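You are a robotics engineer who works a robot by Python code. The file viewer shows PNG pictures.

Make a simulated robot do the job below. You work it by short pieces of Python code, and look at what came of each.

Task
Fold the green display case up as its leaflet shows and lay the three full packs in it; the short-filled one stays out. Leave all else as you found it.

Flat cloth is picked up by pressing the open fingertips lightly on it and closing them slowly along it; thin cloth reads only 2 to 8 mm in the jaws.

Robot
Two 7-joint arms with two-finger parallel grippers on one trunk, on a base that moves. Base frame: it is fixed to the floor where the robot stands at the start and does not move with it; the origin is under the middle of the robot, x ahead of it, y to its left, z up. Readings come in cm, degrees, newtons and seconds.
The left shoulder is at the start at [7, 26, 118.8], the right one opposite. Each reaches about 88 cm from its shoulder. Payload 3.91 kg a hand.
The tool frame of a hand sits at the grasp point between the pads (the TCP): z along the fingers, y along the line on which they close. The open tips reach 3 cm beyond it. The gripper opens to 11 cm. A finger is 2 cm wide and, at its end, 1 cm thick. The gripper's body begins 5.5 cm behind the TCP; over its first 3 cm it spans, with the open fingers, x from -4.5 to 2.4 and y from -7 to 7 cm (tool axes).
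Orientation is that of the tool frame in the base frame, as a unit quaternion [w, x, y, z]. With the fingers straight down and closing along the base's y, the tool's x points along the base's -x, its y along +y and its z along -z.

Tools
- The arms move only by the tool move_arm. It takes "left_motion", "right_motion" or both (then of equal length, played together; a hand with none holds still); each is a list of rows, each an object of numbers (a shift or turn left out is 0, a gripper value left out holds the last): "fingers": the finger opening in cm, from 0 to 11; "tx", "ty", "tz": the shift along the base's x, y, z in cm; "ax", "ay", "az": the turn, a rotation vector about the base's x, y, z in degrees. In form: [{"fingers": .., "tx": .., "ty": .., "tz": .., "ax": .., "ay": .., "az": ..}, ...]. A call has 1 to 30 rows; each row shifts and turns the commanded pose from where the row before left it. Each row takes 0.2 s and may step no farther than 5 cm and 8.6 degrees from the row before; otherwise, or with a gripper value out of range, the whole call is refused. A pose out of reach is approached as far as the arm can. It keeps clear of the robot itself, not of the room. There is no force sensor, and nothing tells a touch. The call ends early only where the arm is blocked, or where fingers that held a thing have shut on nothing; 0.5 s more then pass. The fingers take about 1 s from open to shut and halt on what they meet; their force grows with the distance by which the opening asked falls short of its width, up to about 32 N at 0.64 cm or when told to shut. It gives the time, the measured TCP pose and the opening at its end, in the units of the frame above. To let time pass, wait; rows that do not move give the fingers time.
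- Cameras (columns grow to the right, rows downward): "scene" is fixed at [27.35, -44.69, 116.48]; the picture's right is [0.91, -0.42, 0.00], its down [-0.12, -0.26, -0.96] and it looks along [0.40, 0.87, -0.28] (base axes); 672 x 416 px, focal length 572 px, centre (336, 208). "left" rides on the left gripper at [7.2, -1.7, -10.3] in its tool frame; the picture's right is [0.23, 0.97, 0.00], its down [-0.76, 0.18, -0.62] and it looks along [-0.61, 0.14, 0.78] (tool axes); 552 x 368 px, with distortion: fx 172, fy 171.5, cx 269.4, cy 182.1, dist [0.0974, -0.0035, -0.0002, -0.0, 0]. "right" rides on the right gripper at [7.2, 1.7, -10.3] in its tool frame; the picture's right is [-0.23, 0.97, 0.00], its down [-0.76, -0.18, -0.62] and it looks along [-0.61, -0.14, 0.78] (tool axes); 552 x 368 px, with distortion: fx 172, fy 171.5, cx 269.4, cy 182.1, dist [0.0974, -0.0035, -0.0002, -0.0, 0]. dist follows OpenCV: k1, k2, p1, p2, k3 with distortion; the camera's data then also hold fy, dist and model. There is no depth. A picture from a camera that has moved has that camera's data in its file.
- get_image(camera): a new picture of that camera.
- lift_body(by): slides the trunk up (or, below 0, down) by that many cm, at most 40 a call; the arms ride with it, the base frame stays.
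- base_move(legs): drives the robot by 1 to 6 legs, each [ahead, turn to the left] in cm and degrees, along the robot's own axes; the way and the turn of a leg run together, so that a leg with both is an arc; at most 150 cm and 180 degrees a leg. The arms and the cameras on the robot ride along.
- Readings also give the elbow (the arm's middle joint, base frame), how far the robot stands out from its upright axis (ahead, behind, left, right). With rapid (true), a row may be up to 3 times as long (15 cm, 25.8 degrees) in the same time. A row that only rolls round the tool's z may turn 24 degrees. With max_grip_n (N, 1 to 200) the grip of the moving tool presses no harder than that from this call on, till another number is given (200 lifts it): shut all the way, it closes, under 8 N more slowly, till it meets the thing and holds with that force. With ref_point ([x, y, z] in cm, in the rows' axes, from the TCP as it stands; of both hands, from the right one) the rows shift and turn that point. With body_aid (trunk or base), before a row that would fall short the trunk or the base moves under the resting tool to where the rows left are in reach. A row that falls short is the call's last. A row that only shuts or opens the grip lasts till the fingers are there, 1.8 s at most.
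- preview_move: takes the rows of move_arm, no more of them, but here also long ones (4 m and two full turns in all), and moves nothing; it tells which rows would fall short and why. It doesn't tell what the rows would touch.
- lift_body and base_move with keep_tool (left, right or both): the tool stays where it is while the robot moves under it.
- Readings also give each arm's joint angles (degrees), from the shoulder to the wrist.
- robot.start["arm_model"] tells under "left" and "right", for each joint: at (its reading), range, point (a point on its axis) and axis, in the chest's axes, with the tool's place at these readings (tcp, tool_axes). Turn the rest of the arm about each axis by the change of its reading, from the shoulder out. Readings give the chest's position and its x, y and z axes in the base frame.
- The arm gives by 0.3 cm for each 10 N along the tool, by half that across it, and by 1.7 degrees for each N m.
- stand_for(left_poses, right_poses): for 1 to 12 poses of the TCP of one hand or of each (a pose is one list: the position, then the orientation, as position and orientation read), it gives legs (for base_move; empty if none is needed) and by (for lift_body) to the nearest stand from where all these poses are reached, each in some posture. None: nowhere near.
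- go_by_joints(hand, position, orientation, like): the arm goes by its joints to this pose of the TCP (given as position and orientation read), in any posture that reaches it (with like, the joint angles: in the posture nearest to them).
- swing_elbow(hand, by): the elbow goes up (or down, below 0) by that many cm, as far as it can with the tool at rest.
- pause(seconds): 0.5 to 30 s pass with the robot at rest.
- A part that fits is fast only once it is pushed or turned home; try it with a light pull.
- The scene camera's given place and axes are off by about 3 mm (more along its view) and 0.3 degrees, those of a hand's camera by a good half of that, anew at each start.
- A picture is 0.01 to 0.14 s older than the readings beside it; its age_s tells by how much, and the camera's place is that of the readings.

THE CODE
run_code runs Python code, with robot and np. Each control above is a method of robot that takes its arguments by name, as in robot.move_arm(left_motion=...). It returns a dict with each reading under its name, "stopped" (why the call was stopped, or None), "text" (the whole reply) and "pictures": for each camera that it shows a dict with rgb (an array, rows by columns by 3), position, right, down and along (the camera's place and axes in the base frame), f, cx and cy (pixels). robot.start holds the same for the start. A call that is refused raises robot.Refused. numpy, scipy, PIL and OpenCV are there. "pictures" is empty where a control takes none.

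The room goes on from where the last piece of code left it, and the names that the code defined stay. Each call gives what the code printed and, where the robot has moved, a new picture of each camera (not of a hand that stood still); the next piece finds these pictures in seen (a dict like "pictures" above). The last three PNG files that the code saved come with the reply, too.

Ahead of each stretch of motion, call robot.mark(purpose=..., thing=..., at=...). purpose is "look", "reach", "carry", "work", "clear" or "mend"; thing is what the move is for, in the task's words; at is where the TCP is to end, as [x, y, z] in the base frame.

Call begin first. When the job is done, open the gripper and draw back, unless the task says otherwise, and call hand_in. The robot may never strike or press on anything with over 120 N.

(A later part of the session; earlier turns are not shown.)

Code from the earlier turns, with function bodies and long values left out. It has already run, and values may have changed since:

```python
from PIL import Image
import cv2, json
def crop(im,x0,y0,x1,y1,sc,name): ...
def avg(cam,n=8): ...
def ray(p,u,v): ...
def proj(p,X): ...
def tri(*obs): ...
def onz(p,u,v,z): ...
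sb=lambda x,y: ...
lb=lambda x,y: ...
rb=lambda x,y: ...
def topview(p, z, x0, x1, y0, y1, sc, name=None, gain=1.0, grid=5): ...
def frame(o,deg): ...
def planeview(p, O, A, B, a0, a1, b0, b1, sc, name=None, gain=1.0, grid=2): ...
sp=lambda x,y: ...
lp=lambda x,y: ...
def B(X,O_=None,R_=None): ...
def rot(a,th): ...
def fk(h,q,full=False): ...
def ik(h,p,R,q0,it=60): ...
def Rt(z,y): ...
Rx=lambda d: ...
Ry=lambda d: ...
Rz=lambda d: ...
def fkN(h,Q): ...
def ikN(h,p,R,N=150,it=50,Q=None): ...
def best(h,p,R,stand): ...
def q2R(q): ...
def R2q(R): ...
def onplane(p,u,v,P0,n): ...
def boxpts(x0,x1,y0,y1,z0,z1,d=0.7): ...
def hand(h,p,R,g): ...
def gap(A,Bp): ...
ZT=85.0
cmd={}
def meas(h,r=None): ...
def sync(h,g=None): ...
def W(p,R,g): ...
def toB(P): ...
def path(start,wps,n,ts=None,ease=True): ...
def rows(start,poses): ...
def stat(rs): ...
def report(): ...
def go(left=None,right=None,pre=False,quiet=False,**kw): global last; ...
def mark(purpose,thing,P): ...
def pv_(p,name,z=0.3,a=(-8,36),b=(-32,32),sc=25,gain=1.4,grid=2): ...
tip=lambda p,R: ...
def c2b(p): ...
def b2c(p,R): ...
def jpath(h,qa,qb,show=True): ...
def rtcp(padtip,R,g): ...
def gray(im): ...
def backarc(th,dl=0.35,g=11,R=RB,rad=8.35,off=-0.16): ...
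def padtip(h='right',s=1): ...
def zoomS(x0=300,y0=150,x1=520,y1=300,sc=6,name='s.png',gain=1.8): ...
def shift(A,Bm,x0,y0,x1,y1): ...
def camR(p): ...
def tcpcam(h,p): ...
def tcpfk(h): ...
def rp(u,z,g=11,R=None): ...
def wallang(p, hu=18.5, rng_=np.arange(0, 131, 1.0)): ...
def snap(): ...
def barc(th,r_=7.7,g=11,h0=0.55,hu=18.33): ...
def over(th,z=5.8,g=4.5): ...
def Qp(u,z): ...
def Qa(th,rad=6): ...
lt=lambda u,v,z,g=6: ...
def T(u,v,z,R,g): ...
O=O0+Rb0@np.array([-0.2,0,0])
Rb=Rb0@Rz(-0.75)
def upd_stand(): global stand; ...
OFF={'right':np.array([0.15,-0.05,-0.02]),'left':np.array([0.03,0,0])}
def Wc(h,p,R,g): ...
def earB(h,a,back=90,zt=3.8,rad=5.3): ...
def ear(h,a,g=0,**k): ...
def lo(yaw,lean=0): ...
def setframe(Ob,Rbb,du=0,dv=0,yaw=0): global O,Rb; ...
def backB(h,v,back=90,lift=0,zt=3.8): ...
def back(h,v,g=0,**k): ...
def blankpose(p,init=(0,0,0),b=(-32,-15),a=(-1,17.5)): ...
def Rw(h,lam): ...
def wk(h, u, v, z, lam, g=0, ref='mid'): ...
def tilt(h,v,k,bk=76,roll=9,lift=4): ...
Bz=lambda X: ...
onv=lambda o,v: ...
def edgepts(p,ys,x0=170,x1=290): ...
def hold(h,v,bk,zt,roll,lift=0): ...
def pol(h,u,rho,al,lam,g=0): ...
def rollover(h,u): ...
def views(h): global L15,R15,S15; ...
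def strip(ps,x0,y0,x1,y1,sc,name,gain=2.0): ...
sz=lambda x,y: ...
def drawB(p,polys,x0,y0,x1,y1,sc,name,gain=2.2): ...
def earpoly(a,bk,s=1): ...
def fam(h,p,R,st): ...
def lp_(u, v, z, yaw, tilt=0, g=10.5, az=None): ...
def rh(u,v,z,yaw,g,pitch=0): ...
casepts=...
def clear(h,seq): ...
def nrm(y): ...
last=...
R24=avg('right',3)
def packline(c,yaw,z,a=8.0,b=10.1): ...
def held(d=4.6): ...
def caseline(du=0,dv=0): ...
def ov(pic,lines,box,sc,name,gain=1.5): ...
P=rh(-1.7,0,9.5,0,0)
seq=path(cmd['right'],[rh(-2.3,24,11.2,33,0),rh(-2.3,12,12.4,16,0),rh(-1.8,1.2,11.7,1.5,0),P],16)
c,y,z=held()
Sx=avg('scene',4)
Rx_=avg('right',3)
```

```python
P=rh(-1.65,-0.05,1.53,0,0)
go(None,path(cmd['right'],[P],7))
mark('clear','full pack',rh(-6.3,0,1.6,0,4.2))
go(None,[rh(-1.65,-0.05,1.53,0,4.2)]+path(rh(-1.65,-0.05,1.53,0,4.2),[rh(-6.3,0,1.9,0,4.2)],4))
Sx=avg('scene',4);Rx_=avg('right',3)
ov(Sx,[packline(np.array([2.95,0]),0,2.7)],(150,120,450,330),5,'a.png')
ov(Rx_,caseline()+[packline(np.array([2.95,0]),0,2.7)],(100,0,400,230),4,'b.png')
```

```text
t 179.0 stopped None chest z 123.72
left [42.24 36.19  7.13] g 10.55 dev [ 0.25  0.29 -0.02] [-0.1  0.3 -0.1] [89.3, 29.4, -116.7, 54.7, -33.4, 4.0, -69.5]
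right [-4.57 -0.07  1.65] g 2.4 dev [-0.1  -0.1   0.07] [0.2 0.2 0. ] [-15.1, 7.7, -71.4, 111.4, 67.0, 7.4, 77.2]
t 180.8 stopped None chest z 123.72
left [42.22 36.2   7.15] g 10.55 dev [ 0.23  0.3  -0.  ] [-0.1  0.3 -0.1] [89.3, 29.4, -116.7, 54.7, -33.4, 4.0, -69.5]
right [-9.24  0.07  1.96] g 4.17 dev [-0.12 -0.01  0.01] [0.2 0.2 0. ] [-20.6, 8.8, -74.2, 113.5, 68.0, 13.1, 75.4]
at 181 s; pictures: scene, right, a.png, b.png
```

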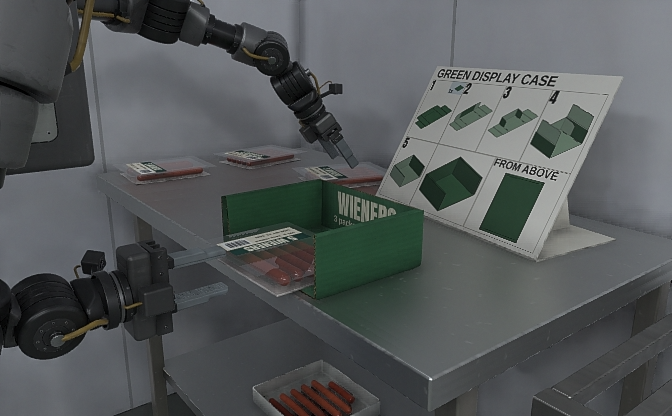

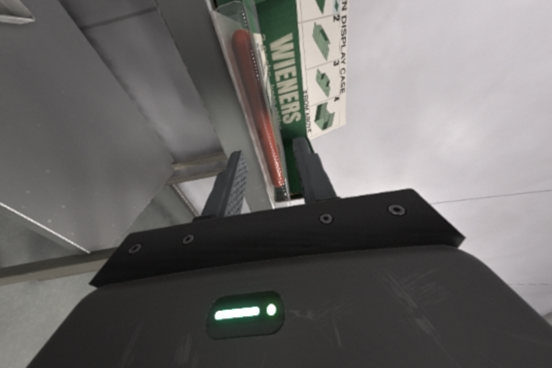

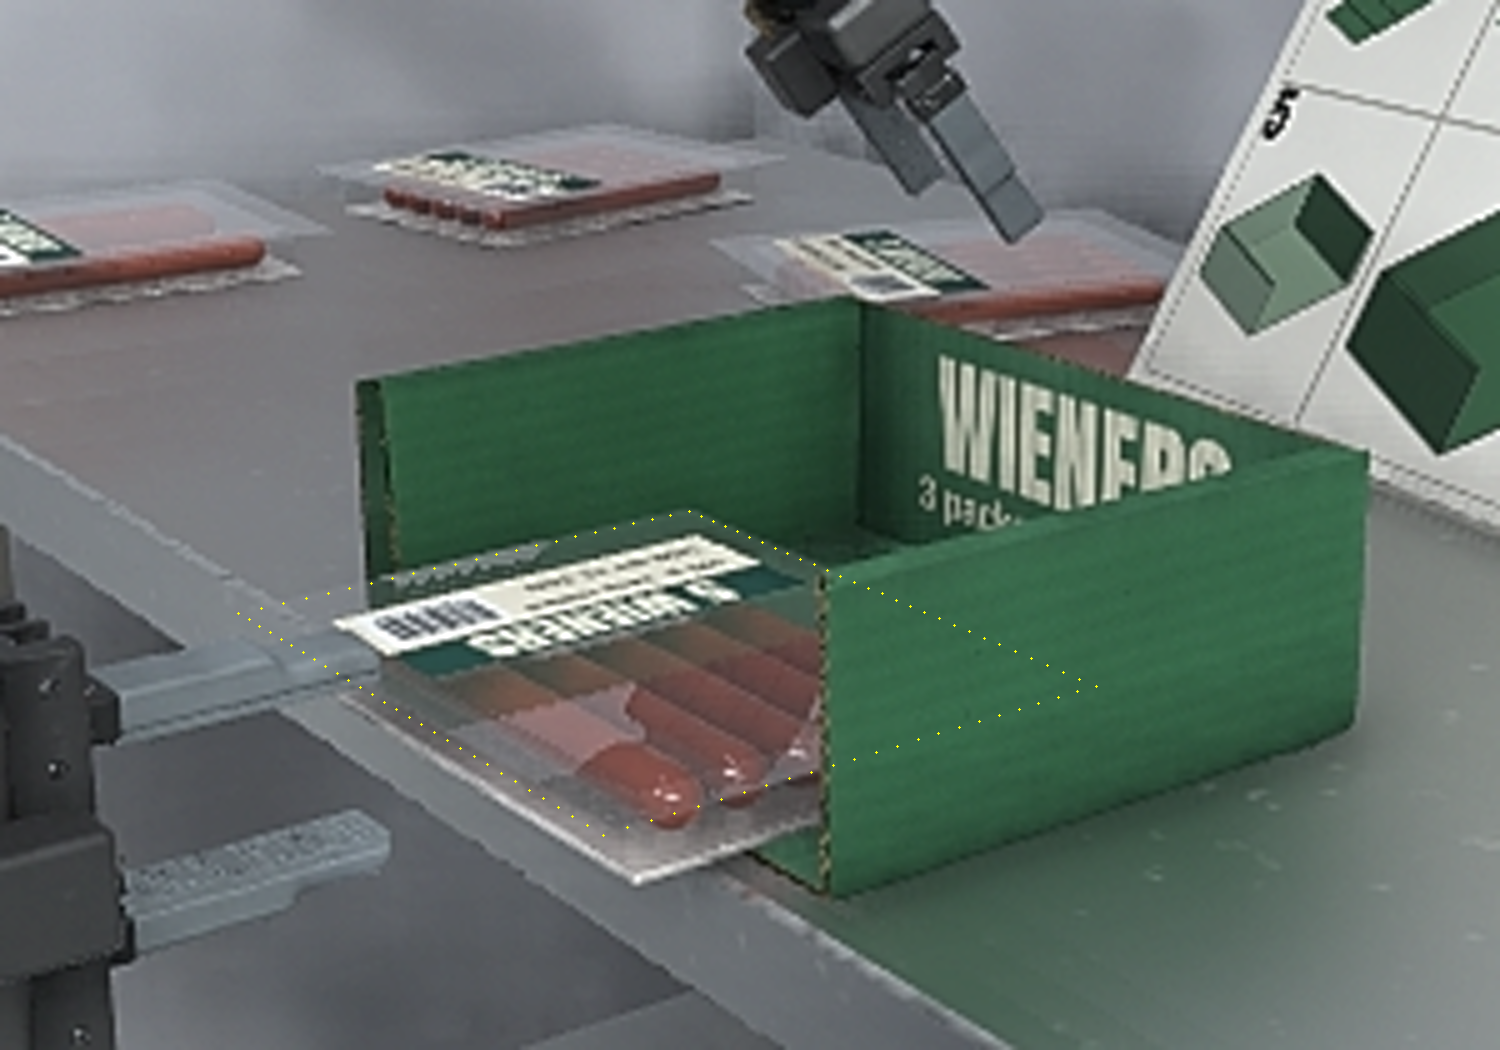

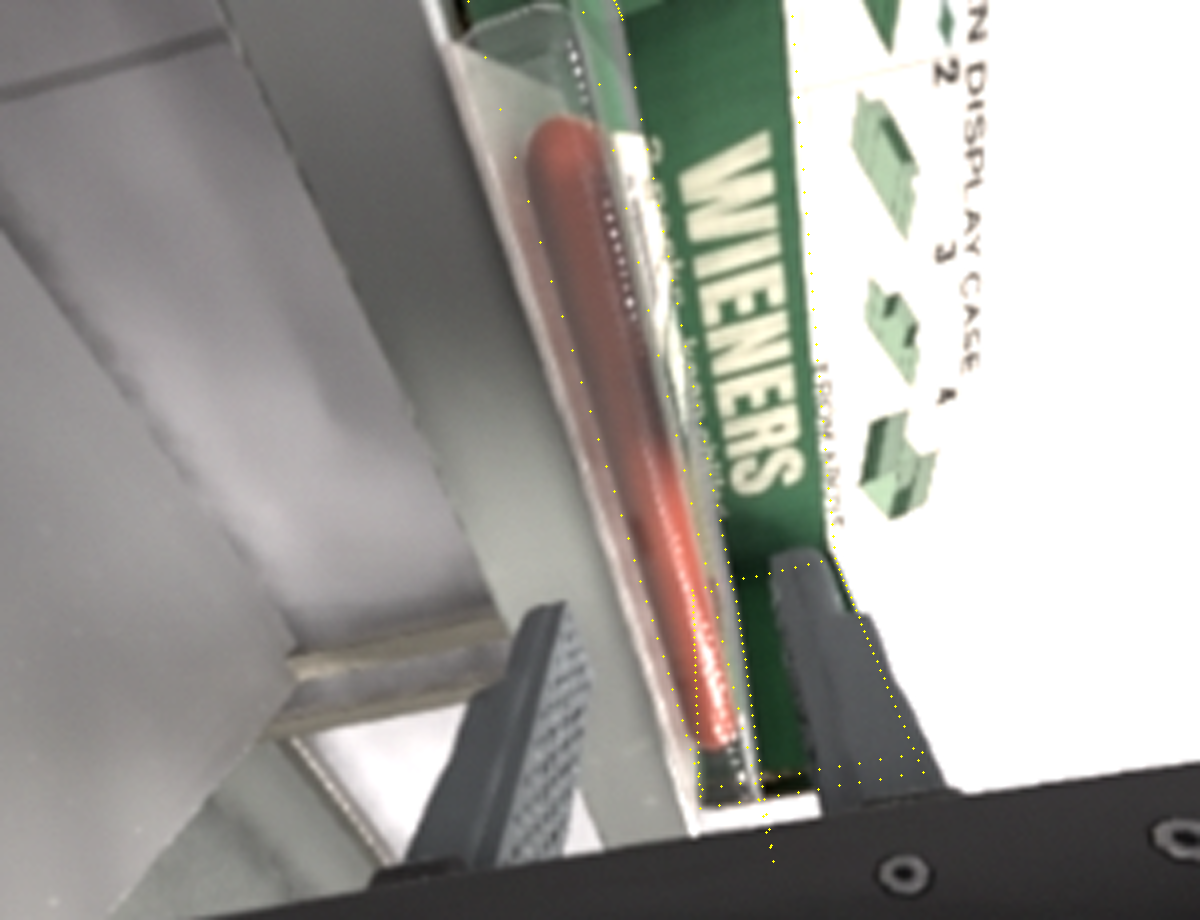

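```python
P=rh(1.8,0,2.2,0,0)
mark('carry','full pack',P)
a=rh(-6.1,0,2.2,0,0)
seq=[rh(-6.3,0,2.0,0,0),rh(-6.25,0,2.1,0,0),rh(-6.2,0,2.2,0,0),rh(-6.15,0,2.2,0,0),a]+path(a,[P],10)
go(None,seq)
Sx=avg('scene',4);Rx_=avg('right',3)
ov(Sx,caseline()+[packline(np.array([9.8,0]),0,2.7)],(150,120,450,330),5,'a.png')
ov(Rx_,caseline()+[packline(np.array([9.8,0]),0,2.7)],(100,0,400,230),4,'b.png')
```

```text
t 184.2 stopped None chest z 123.72
left [42.23 36.2   7.14] g 10.55 dev [ 0.25  0.31 -0.01] [-0.1  0.3 -0.1] [89.3, 29.4, -116.7, 54.7, -33.4, 4.0, -69.5]
right [-1.09  0.12  2.32] g 0.0 dev [-0.07  0.04  0.07] [-0.1 -0.1  0.1] [-11.1, 6.7, -69.5, 110.9, 65.8, 3.3, 76.9]
at 184 s; pictures: scene, right, a.png, b.png
```

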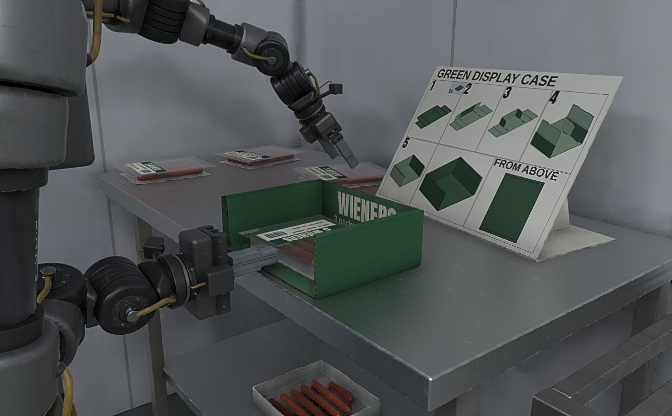

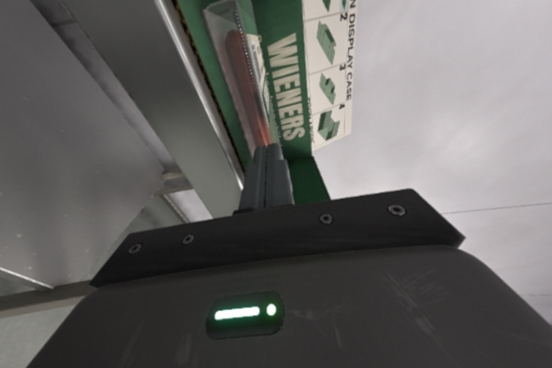

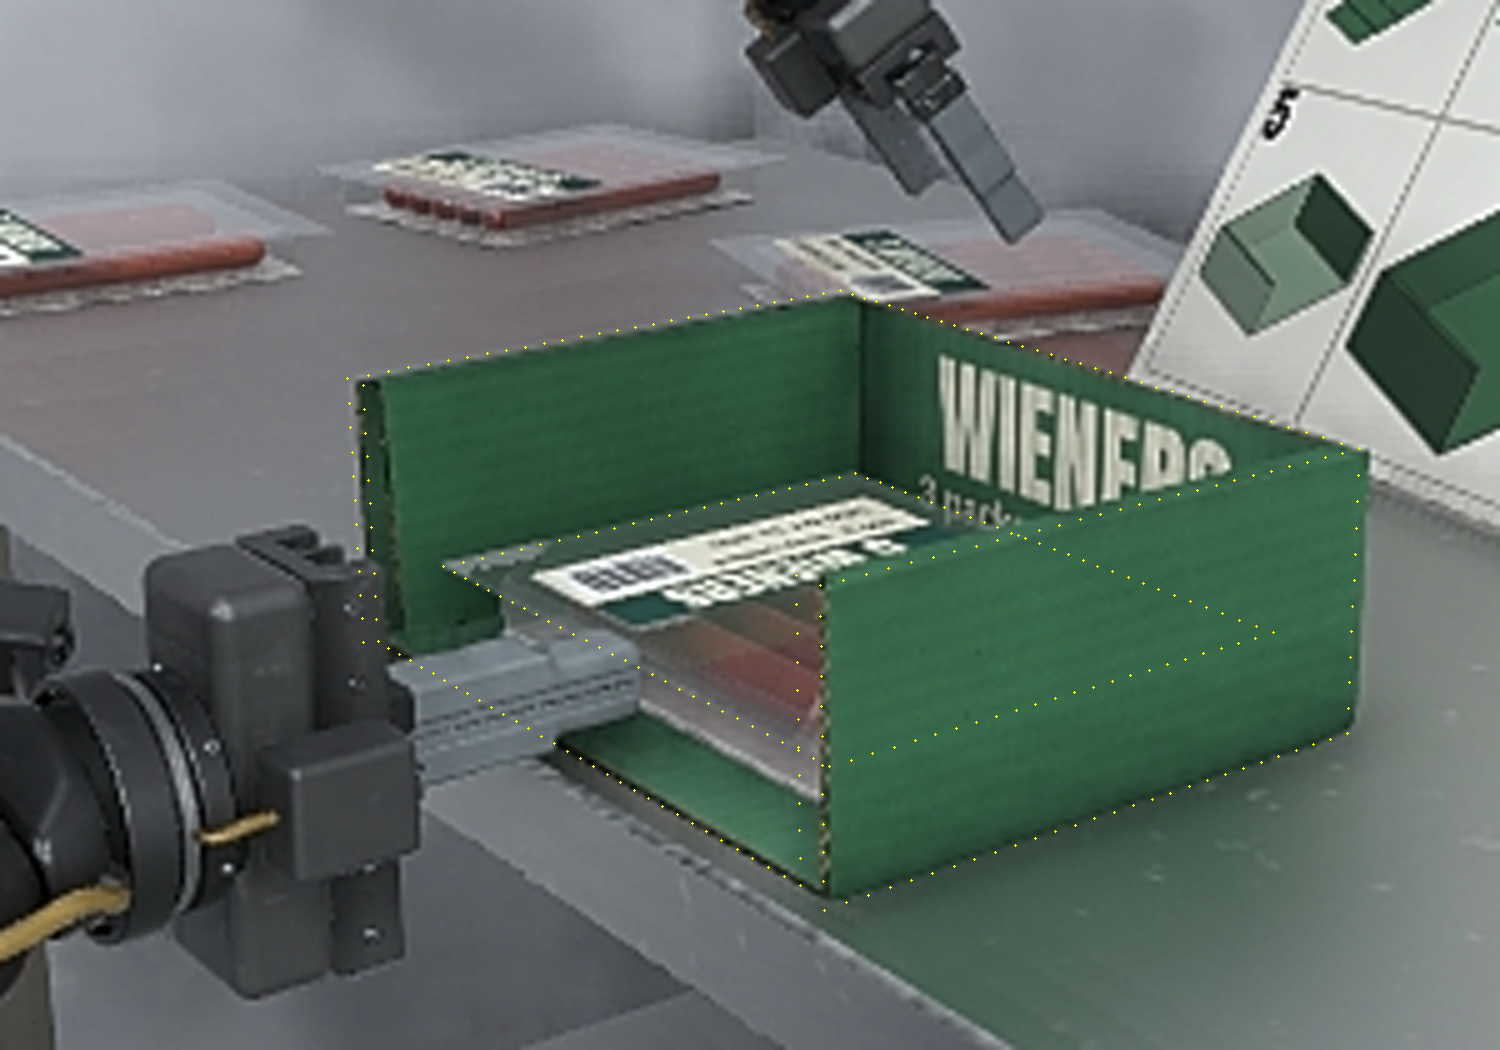

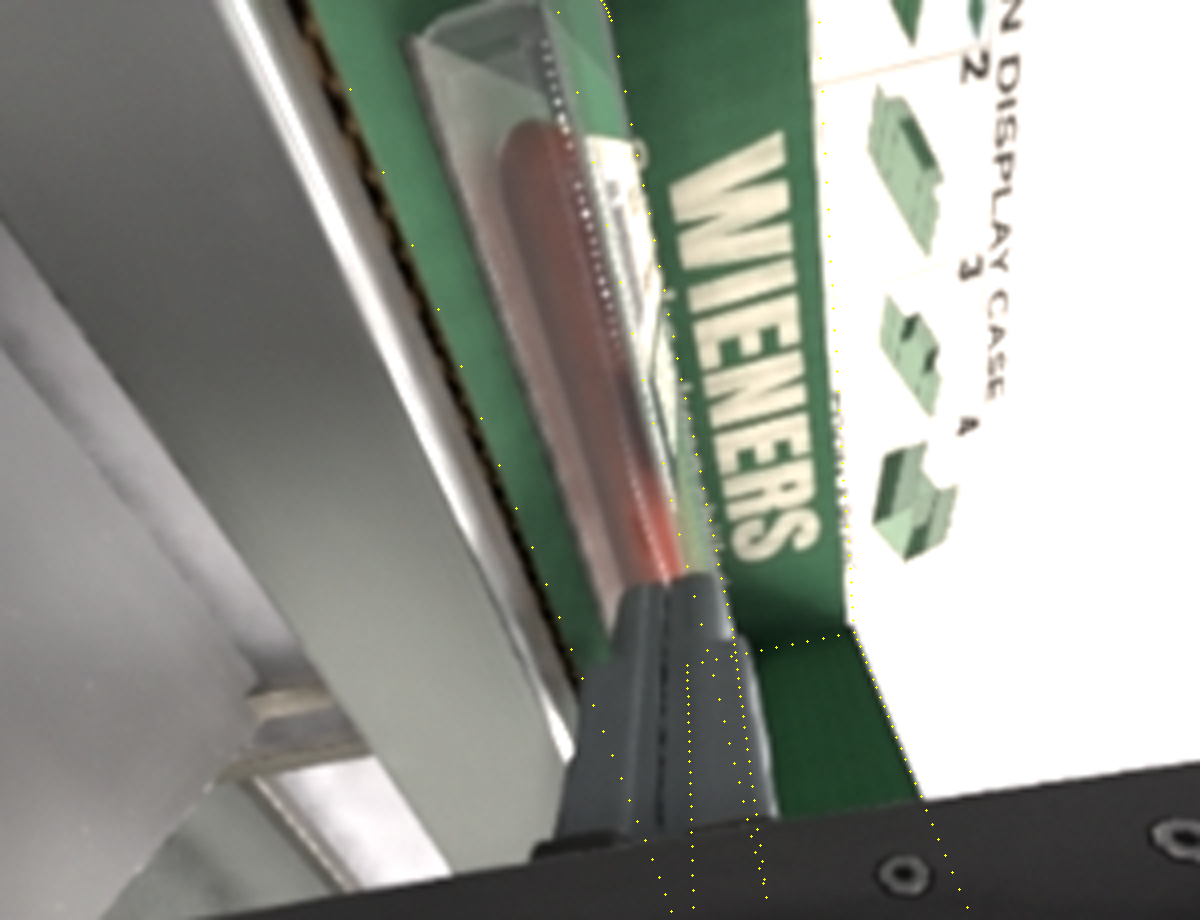

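```python
PRE=rh(-10,18.5,1.2,35,5.5)
r=path(cmd['right'],[rh(-5,1.2,2.1,3,1),rh(-9.3,9,1.7,19,3.5),PRE],13)
print([gap(casepts,hand('right',*toB(s))) for s in r])
PL=lp_(43.0,35.55,2.15,-15.4,35)
l=[cmd['left']]*7+path(cmd['left'],[PL],6)
pr=go(l,r,pre=True)
if 'every row' in pr['text']:
    mark('reach','full pack',PL);go(l,r)
    L25=avg('left',3);pv_(L25,'a.png',2.4,(28,58),(20,52),28,1.5,2)
```

```text
[np.float64(10.0), np.float64(10.0), np.float64(9.8), np.float64(9.9), np.float64(10.2), np.float64(9.8), np.float64(9.4), np.float64(9.2), np.float64(9.4), np.float64(9.6), np.float64(10.0), np.float64(10.4), np.float64(10.7)]
{'left_motion': (13, np.float64(0.5), np.float64(0.1)), 'right_motion': (13, np.float64(3.3), np.float64(5.7))}
every row is in reach
t 187.8 stopped None chest z 123.72
left [42.21 35.77  5.39] g 10.56 dev [0.23 0.13 0.29] [ 0.   0.1 -0.1] [87.2, 28.5, -116.6, 53.2, -32.0, 3.2, -69.4]
right [-12.32  16.68   1.35] g 5.53 dev [-0.04 -0.17  0.1 ] [ 0.2 -0.  -0.1] [-9.7, 7.5, -85.3, 106.0, 47.2, 1.5, 78.3]
at 188 s; pictures: scene, right, left, a.png
```

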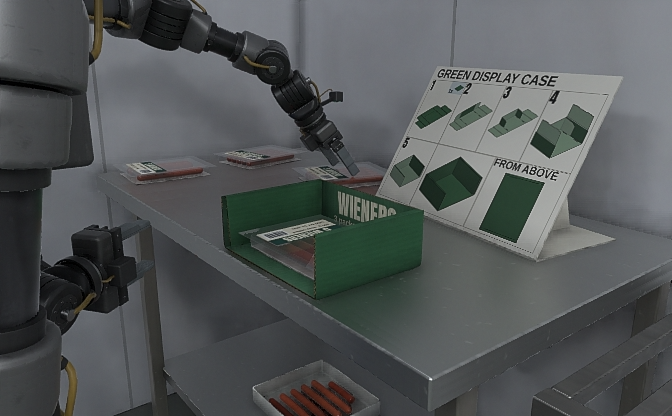

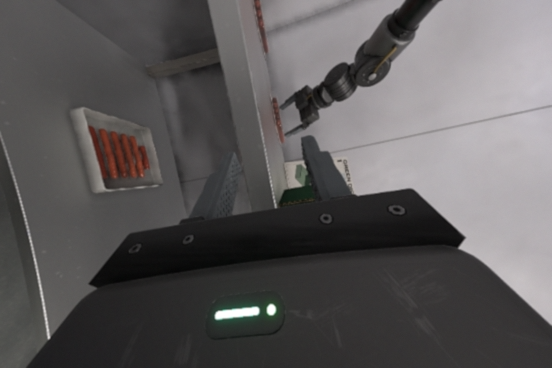

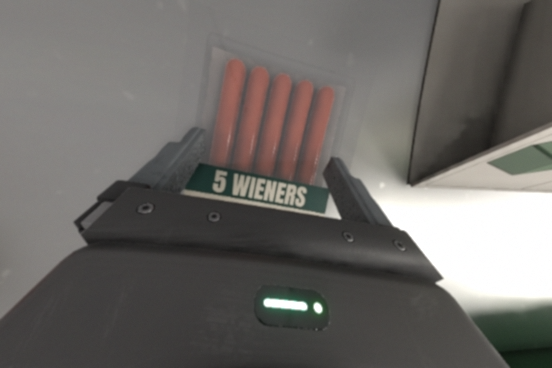

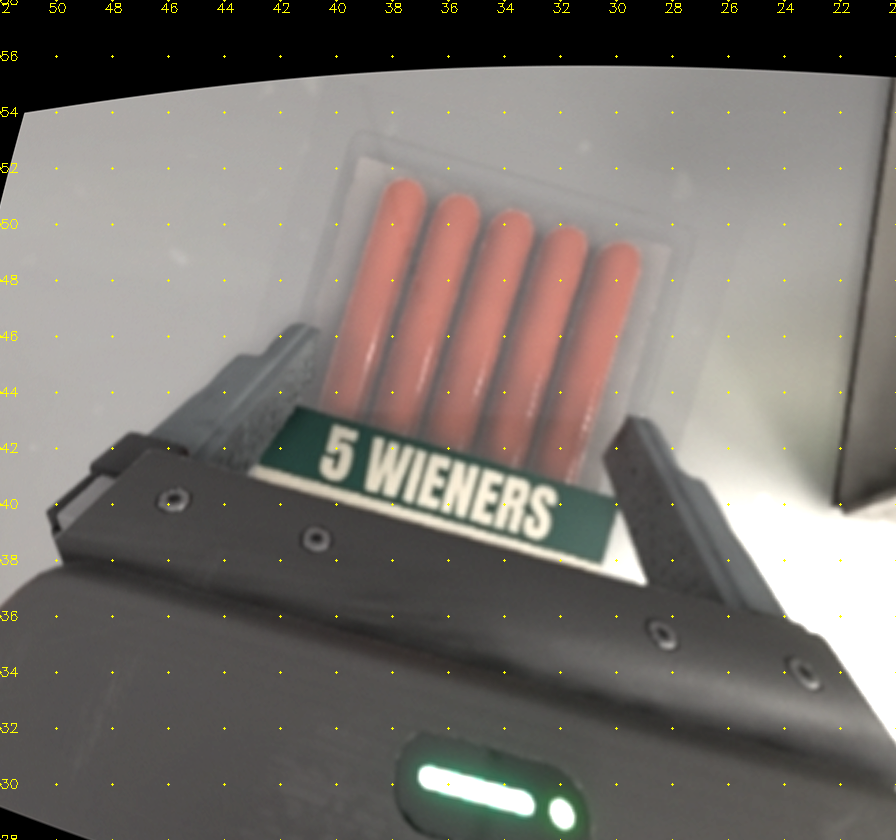

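```python
P=lp_(1.4,27.7,2.12,-55,6)
seq=path(cmd['left'],[lp_(22,32.5,2.12,-33,23),P],20)
pr=go(seq,pre=True)
Hr=hand('right',*toB(cmd['right']));print(min(gap(Hr,hand('left',*toB(s))) for s in seq))
pk=boxpts(-8,8,-10.1,10.1,0,2.4,.5)@Rz(35).T+[1.75,27.5,0];print(gap(pk,Hr))
if 'every row' in pr['text']:
    mark('carry','full pack',P); go(seq)
    L26=avg('left',3);pv_(L26,'a.png',2.4,(-14,18),(10,44),26,1.5,2)
    Sx=avg('scene',4);ov(Sx,[packline(np.array([1.75,27.5]),35.3,2.4)],(90,110,450,330),4,'b.png')
```

```text
{'left_motion': (20, np.float64(3.3), np.float64(4.4))}
every row is in reach
7.5
6.8
t 192.2 stopped None chest z 123.91
left [ 1.9  27.3   5.44] g 10.54 dev [0.26 0.31 0.31] [-0.1  0.   0.1] [100.1, 34.9, -124.4, 134.6, -58.4, -17.3, -49.7]
right [-12.28  16.67   1.35] g 5.53 dev [-0.01 -0.19  0.1 ] [ 0.2 -0.  -0.1] [-9.2, 7.5, -86.1, 106.0, 48.0, 1.3, 78.5]
at 192 s; pictures: scene, left, a.png, b.png
```

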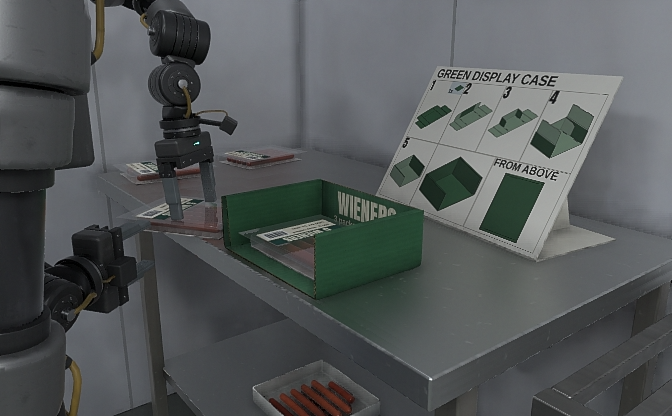

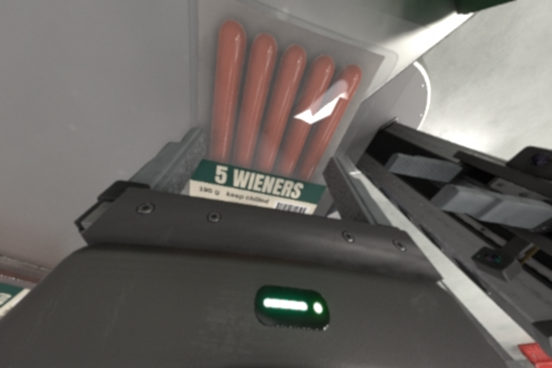

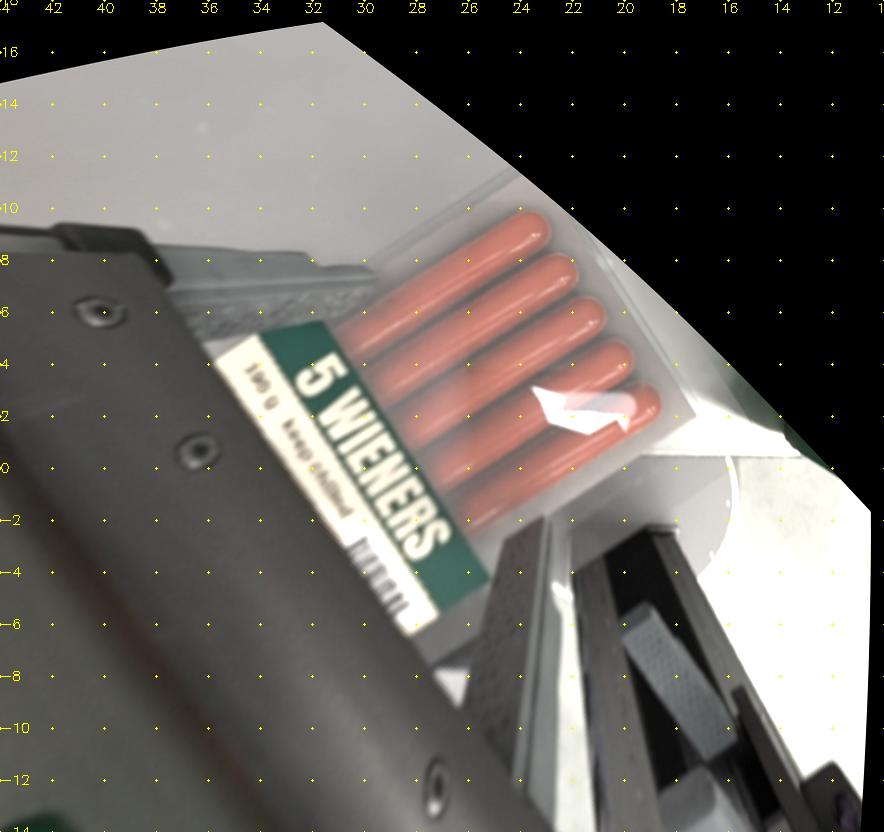

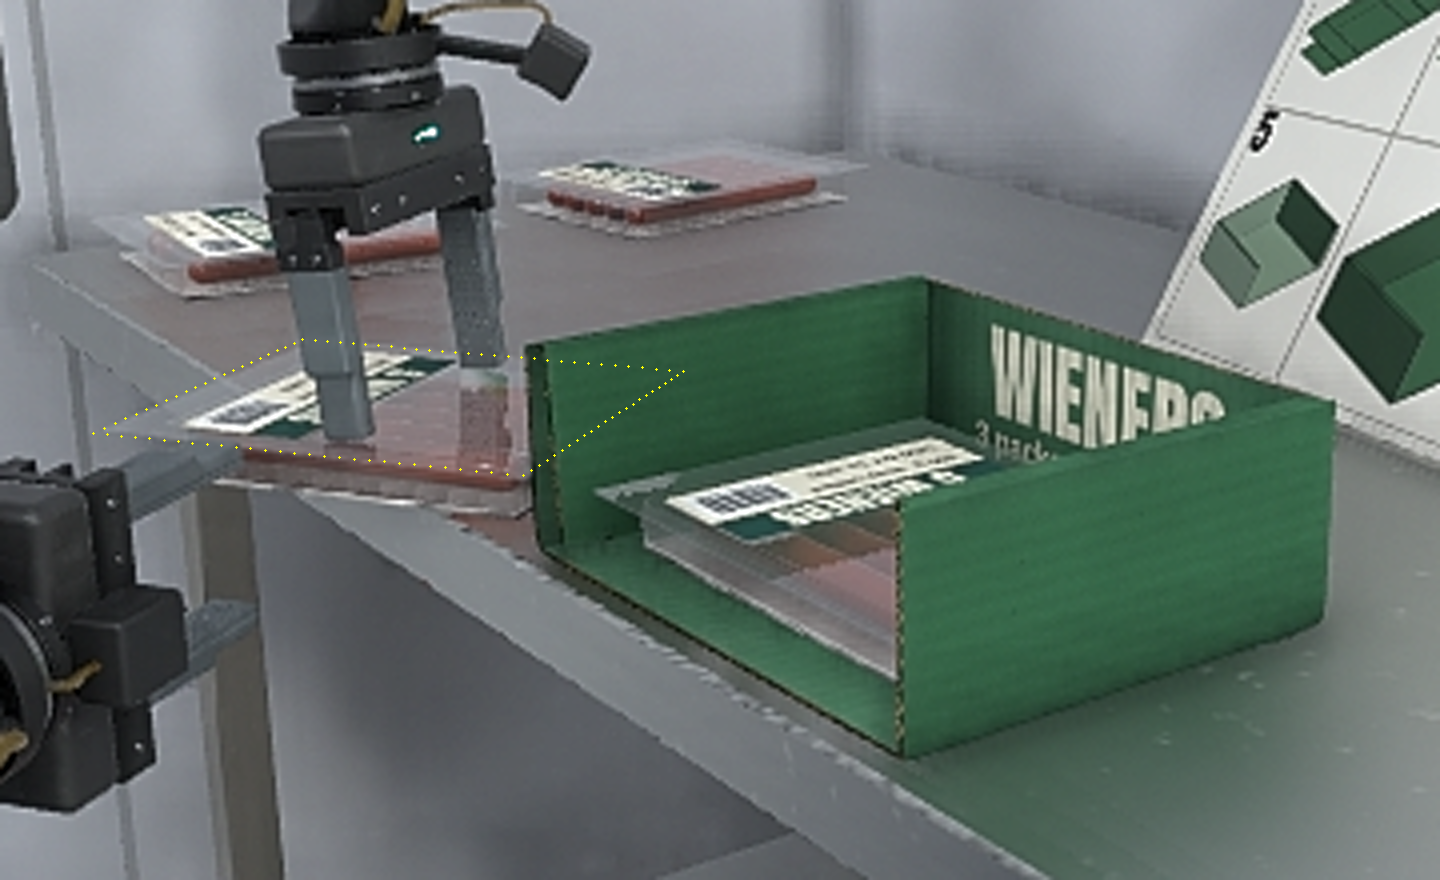

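```python
c=np.array([1.95,27.2]);tp=c-4.7*nrm(33.2);print(tp)
PL=lp_(39.2,66.6,4.2,9,42)
l=path(cmd['left'],[lp_(2.2,28.2,6,-55,6),lp_(7,33,9,-47,10),lp_(26,53,9,-12,30),PL],20,ts=[1.3,2.5,6,9.5])
PR=rh(tp[0],tp[1],1.17,33.2,5.5)
r=[cmd['right']]*6+path(cmd['right'],[PR],14)
print(min(gap(hand('left',*toB(a)),hand('right',*toB(b))) for a,b in zip(l,r)))
pr=go(l,r,pre=True)
```

```text
[-1.98279227 24.62645285]
7.5
{'left_motion': (20, np.float64(6.4), np.float64(8.7)), 'right_motion': (20, np.float64(1.1), np.float64(0.2))}
every row is in reach
at 192 s; pictures: scene
```

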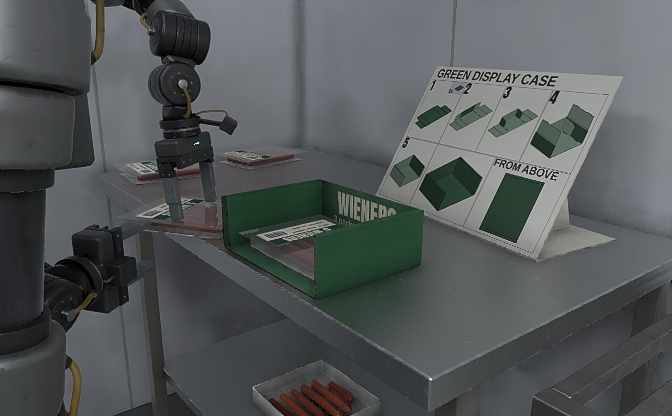

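```python
l=path(cmd['left'],[lp_(2.2,28.2,6,-55,6),lp_(7,33,9,-47,10),lp_(26,53,9,-12,30),PL],25,ts=[0.9,2.0,6,9.5])
r=[cmd['right']]*7+path(cmd['right'],[PR],18)
print(stat(rows(cmd['left'],l)),min(gap(hand('left',*toB(a)),hand('right',*toB(b))) for a,b in zip(l,r)))
mark('reach','full pack',PR); go(l,r)
S21=zoomS(90,110,450,330,4)
L27=avg('left',3);pv_(L27,'a.png',2.4,(26,56),(52,84),28,1.5,2)
R27=avg('right',3);crop(np.clip(R27['rgb']*1.4,0,255).astype(np.uint8),150,10,400,230,4,'b.png')
```

```text
(25, np.float64(4.3), np.float64(6.1)) 7.5
t 197.8 stopped None chest z 123.72
left [38.05 66.54  6.98] g 10.55 dev [ 0.24  0.29 -0.04] [-0.2  0.3 -0.2] [85.0, 48.9, -118.3, 43.4, -23.1, 8.1, -68.3]
right [-4.37 23.08  1.24] g 5.53 dev [-0.06  0.02  0.02] [ 0.2 -0.   0.2] [-2.7, -4.0, -79.6, 93.3, 43.7, -2.3, 83.0]
at 198 s; pictures: scene, right, left, s.png, a.png, b.png
```

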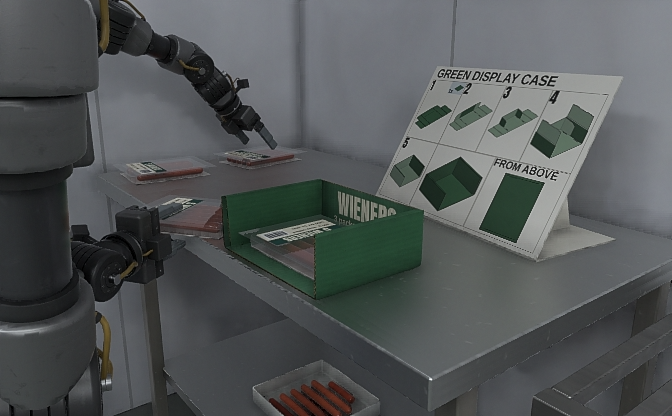

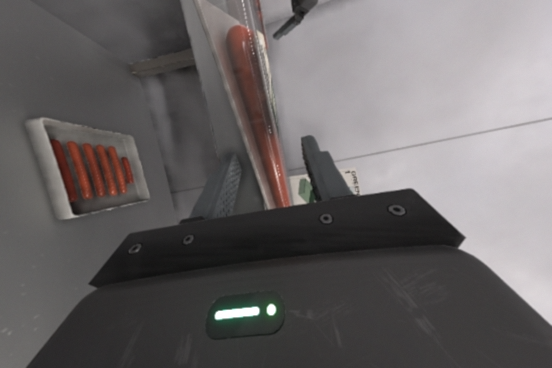

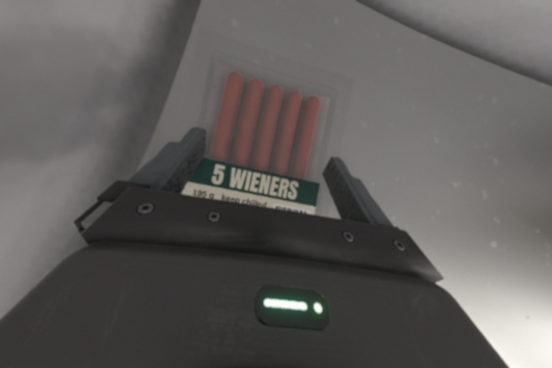

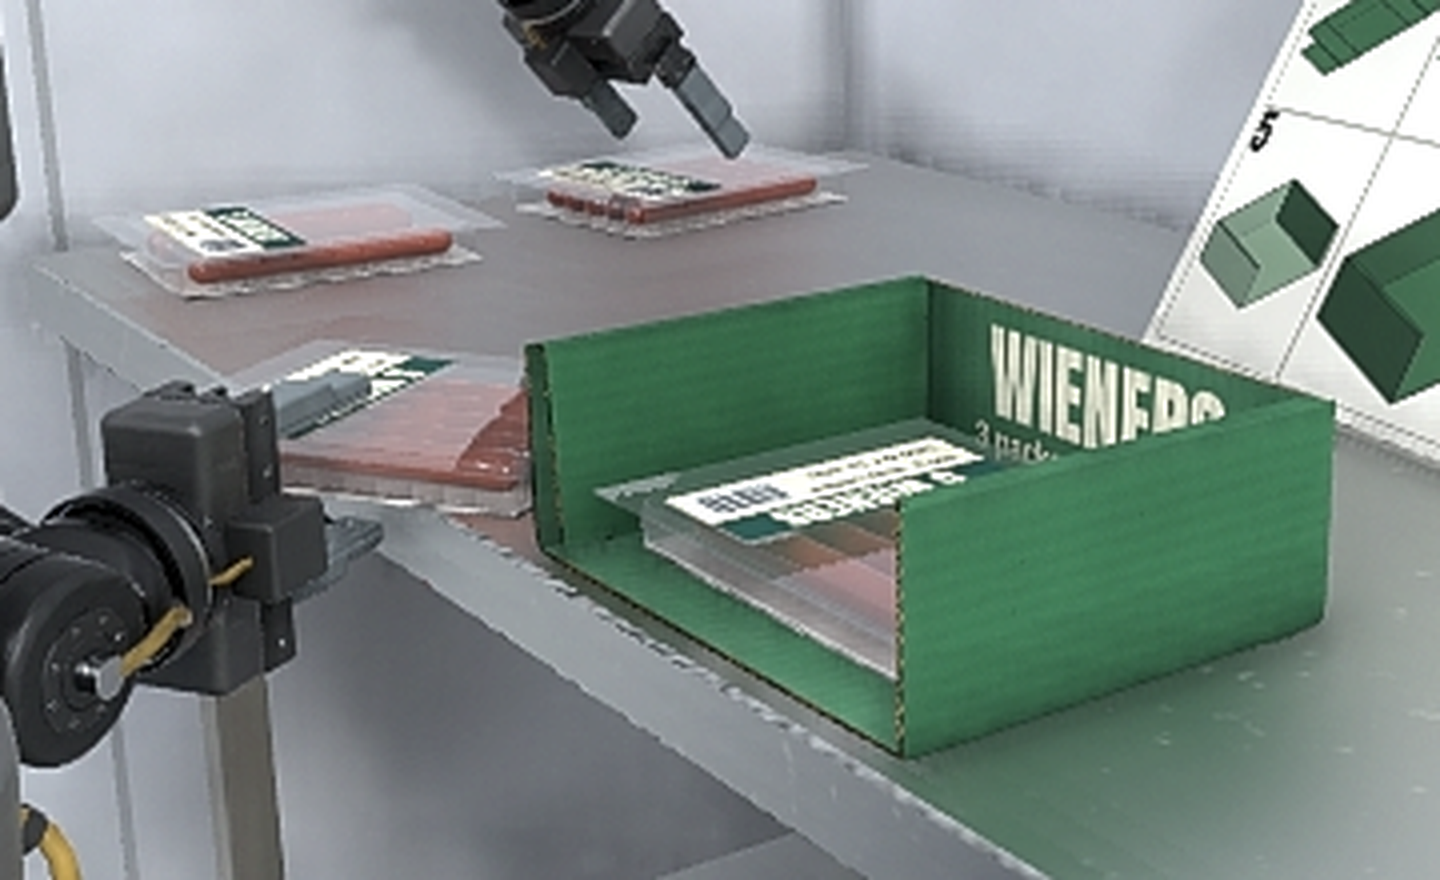

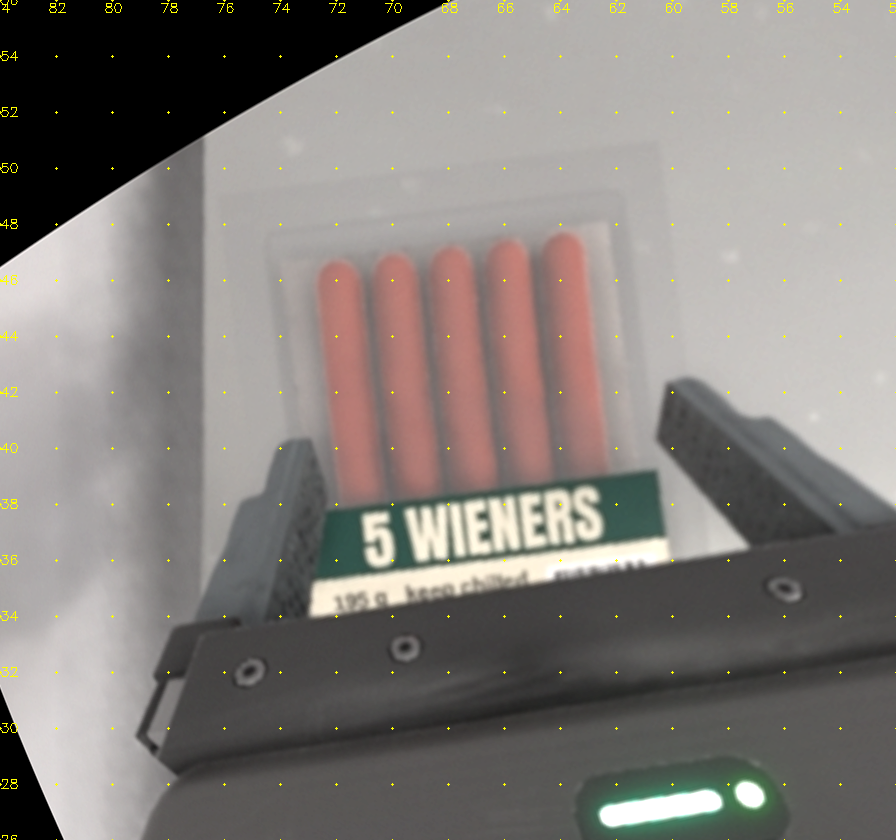

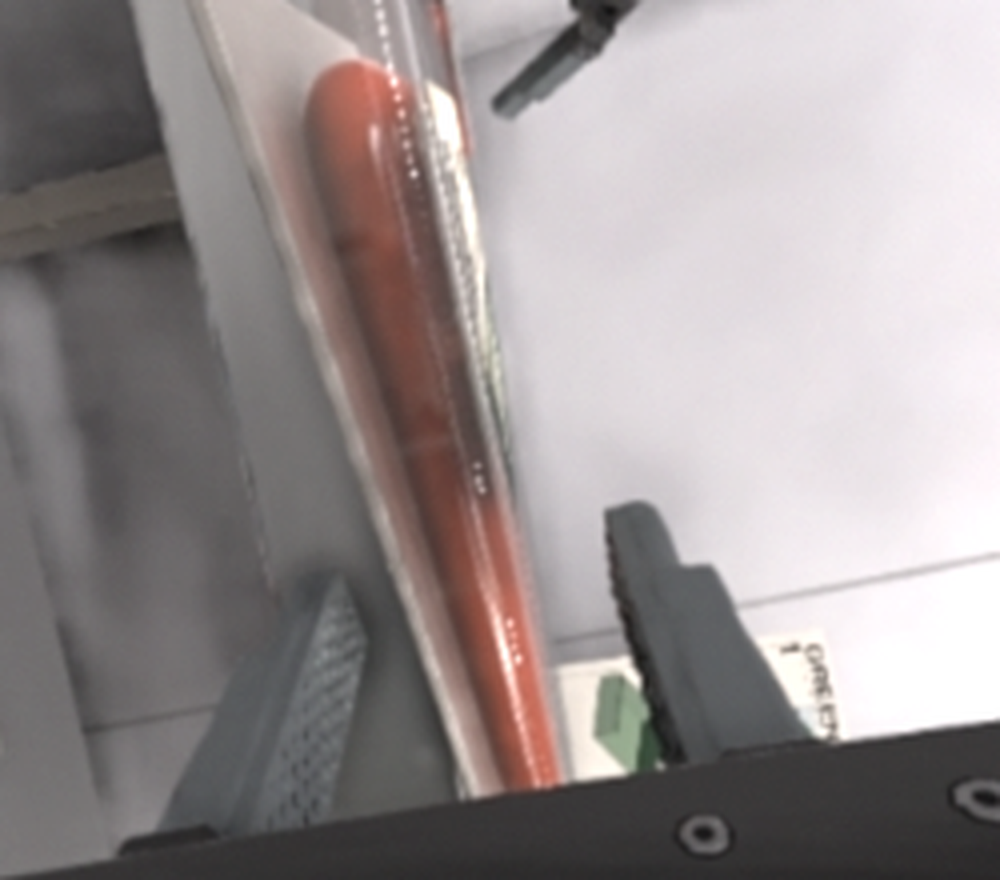

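```python
go(None,[(cmd['right'][0],cmd['right'][1],0.)],max_grip_n=16)
assert 2.0<meas('right')[2]<2.7
P=rh(1.25,0.05,3.93,0,0)
seq=path(cmd['right'],[rh(-2.1,24.9,6.5,33.2,0),rh(-2.1,23.6,11.3,31,0),rh(-1,12,12.4,15,0),rh(0.6,1.4,11.8,1.5,0),rh(1.0,0.05,9.3,0,0),P],26,ts=[1.1,2.2,4.6,7,8,9.6])
def pkgap(seq):
    o=[]
    for s in seq:
        p,R,g=toB(s);q=p+OFF['right']+7.7*R[:,2];yy=np.degrees(np.arctan2(R[1,2],R[0,2]))
        o.append(float(gap(boxpts(-8,8,-10.1,10.1,-1.2,1.2,.5)@Rz(yy).T+q,casepts)))
    return o
g_=pkgap(seq);print(g_)
pr=go(None,seq,pre=True)
if 'every row' in pr['text'] and min(g_)>0.9:
    mark('carry','full pack',P);go(None,seq)
c,y,z=held(4.7);print(c,y,z)
Sx=avg('scene',4);Rx_=avg('right',3)
ov(Sx,caseline()+[packline(c,y,z+1.2)],(150,120,450,330),5,'a.png')
ov(Rx_,[],(100,0,400,230),4,'b.png')
```

```text
t 200.4 stopped None chest z 123.71
left [38.07 66.53  6.96] g 10.55 dev [ 0.27  0.28 -0.06] [-0.1  0.2 -0.3] [85.1, 48.9, -118.3, 43.4, -23.1, 8.0, -68.3]
right [-4.41 23.06  1.28] g 2.37 dev [-0.09 -0.    0.06] [-0.2  0.2 -0.2] [-2.3, -4.1, -80.6, 93.4, 45.2, -3.1, 83.0]
[2.2, 2.2, 2.3, 2.3, 2.3, 2.2, 1.8, 1.8, 1.8, 2.2, 2.4, 2.6, 2.6, 2.5, 2.4, 2.2, 2.0, 1.1, 1.0, 1.1, 1.1, 1.1, 1.1, 1.1, 1.1, 1.1]
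{'right_motion': (26, np.float64(3.1), np.float64(3.8))}
every row is in reach
t 206.3 stopped None chest z 123.8
left [38.03 66.63  6.91] g 10.55 dev [ 0.22  0.37 -0.11] [-0.1  0.2 -0.3] [85.1, 48.8, -118.3, 43.3, -23.1, 8.1, -68.3]
right [-1.63  0.06  4.08] g 2.37 dev [-0.06 -0.07  0.1 ] [ 0.  -0.3 -0.3] [-11.1, 6.7, -71.3, 114.7, 67.5, 2.5, 73.3]
[6.0718305  0.01894504] -0.33767787913341385 4.1191238808103625
at 206 s; pictures: scene, right, a.png, b.png
```

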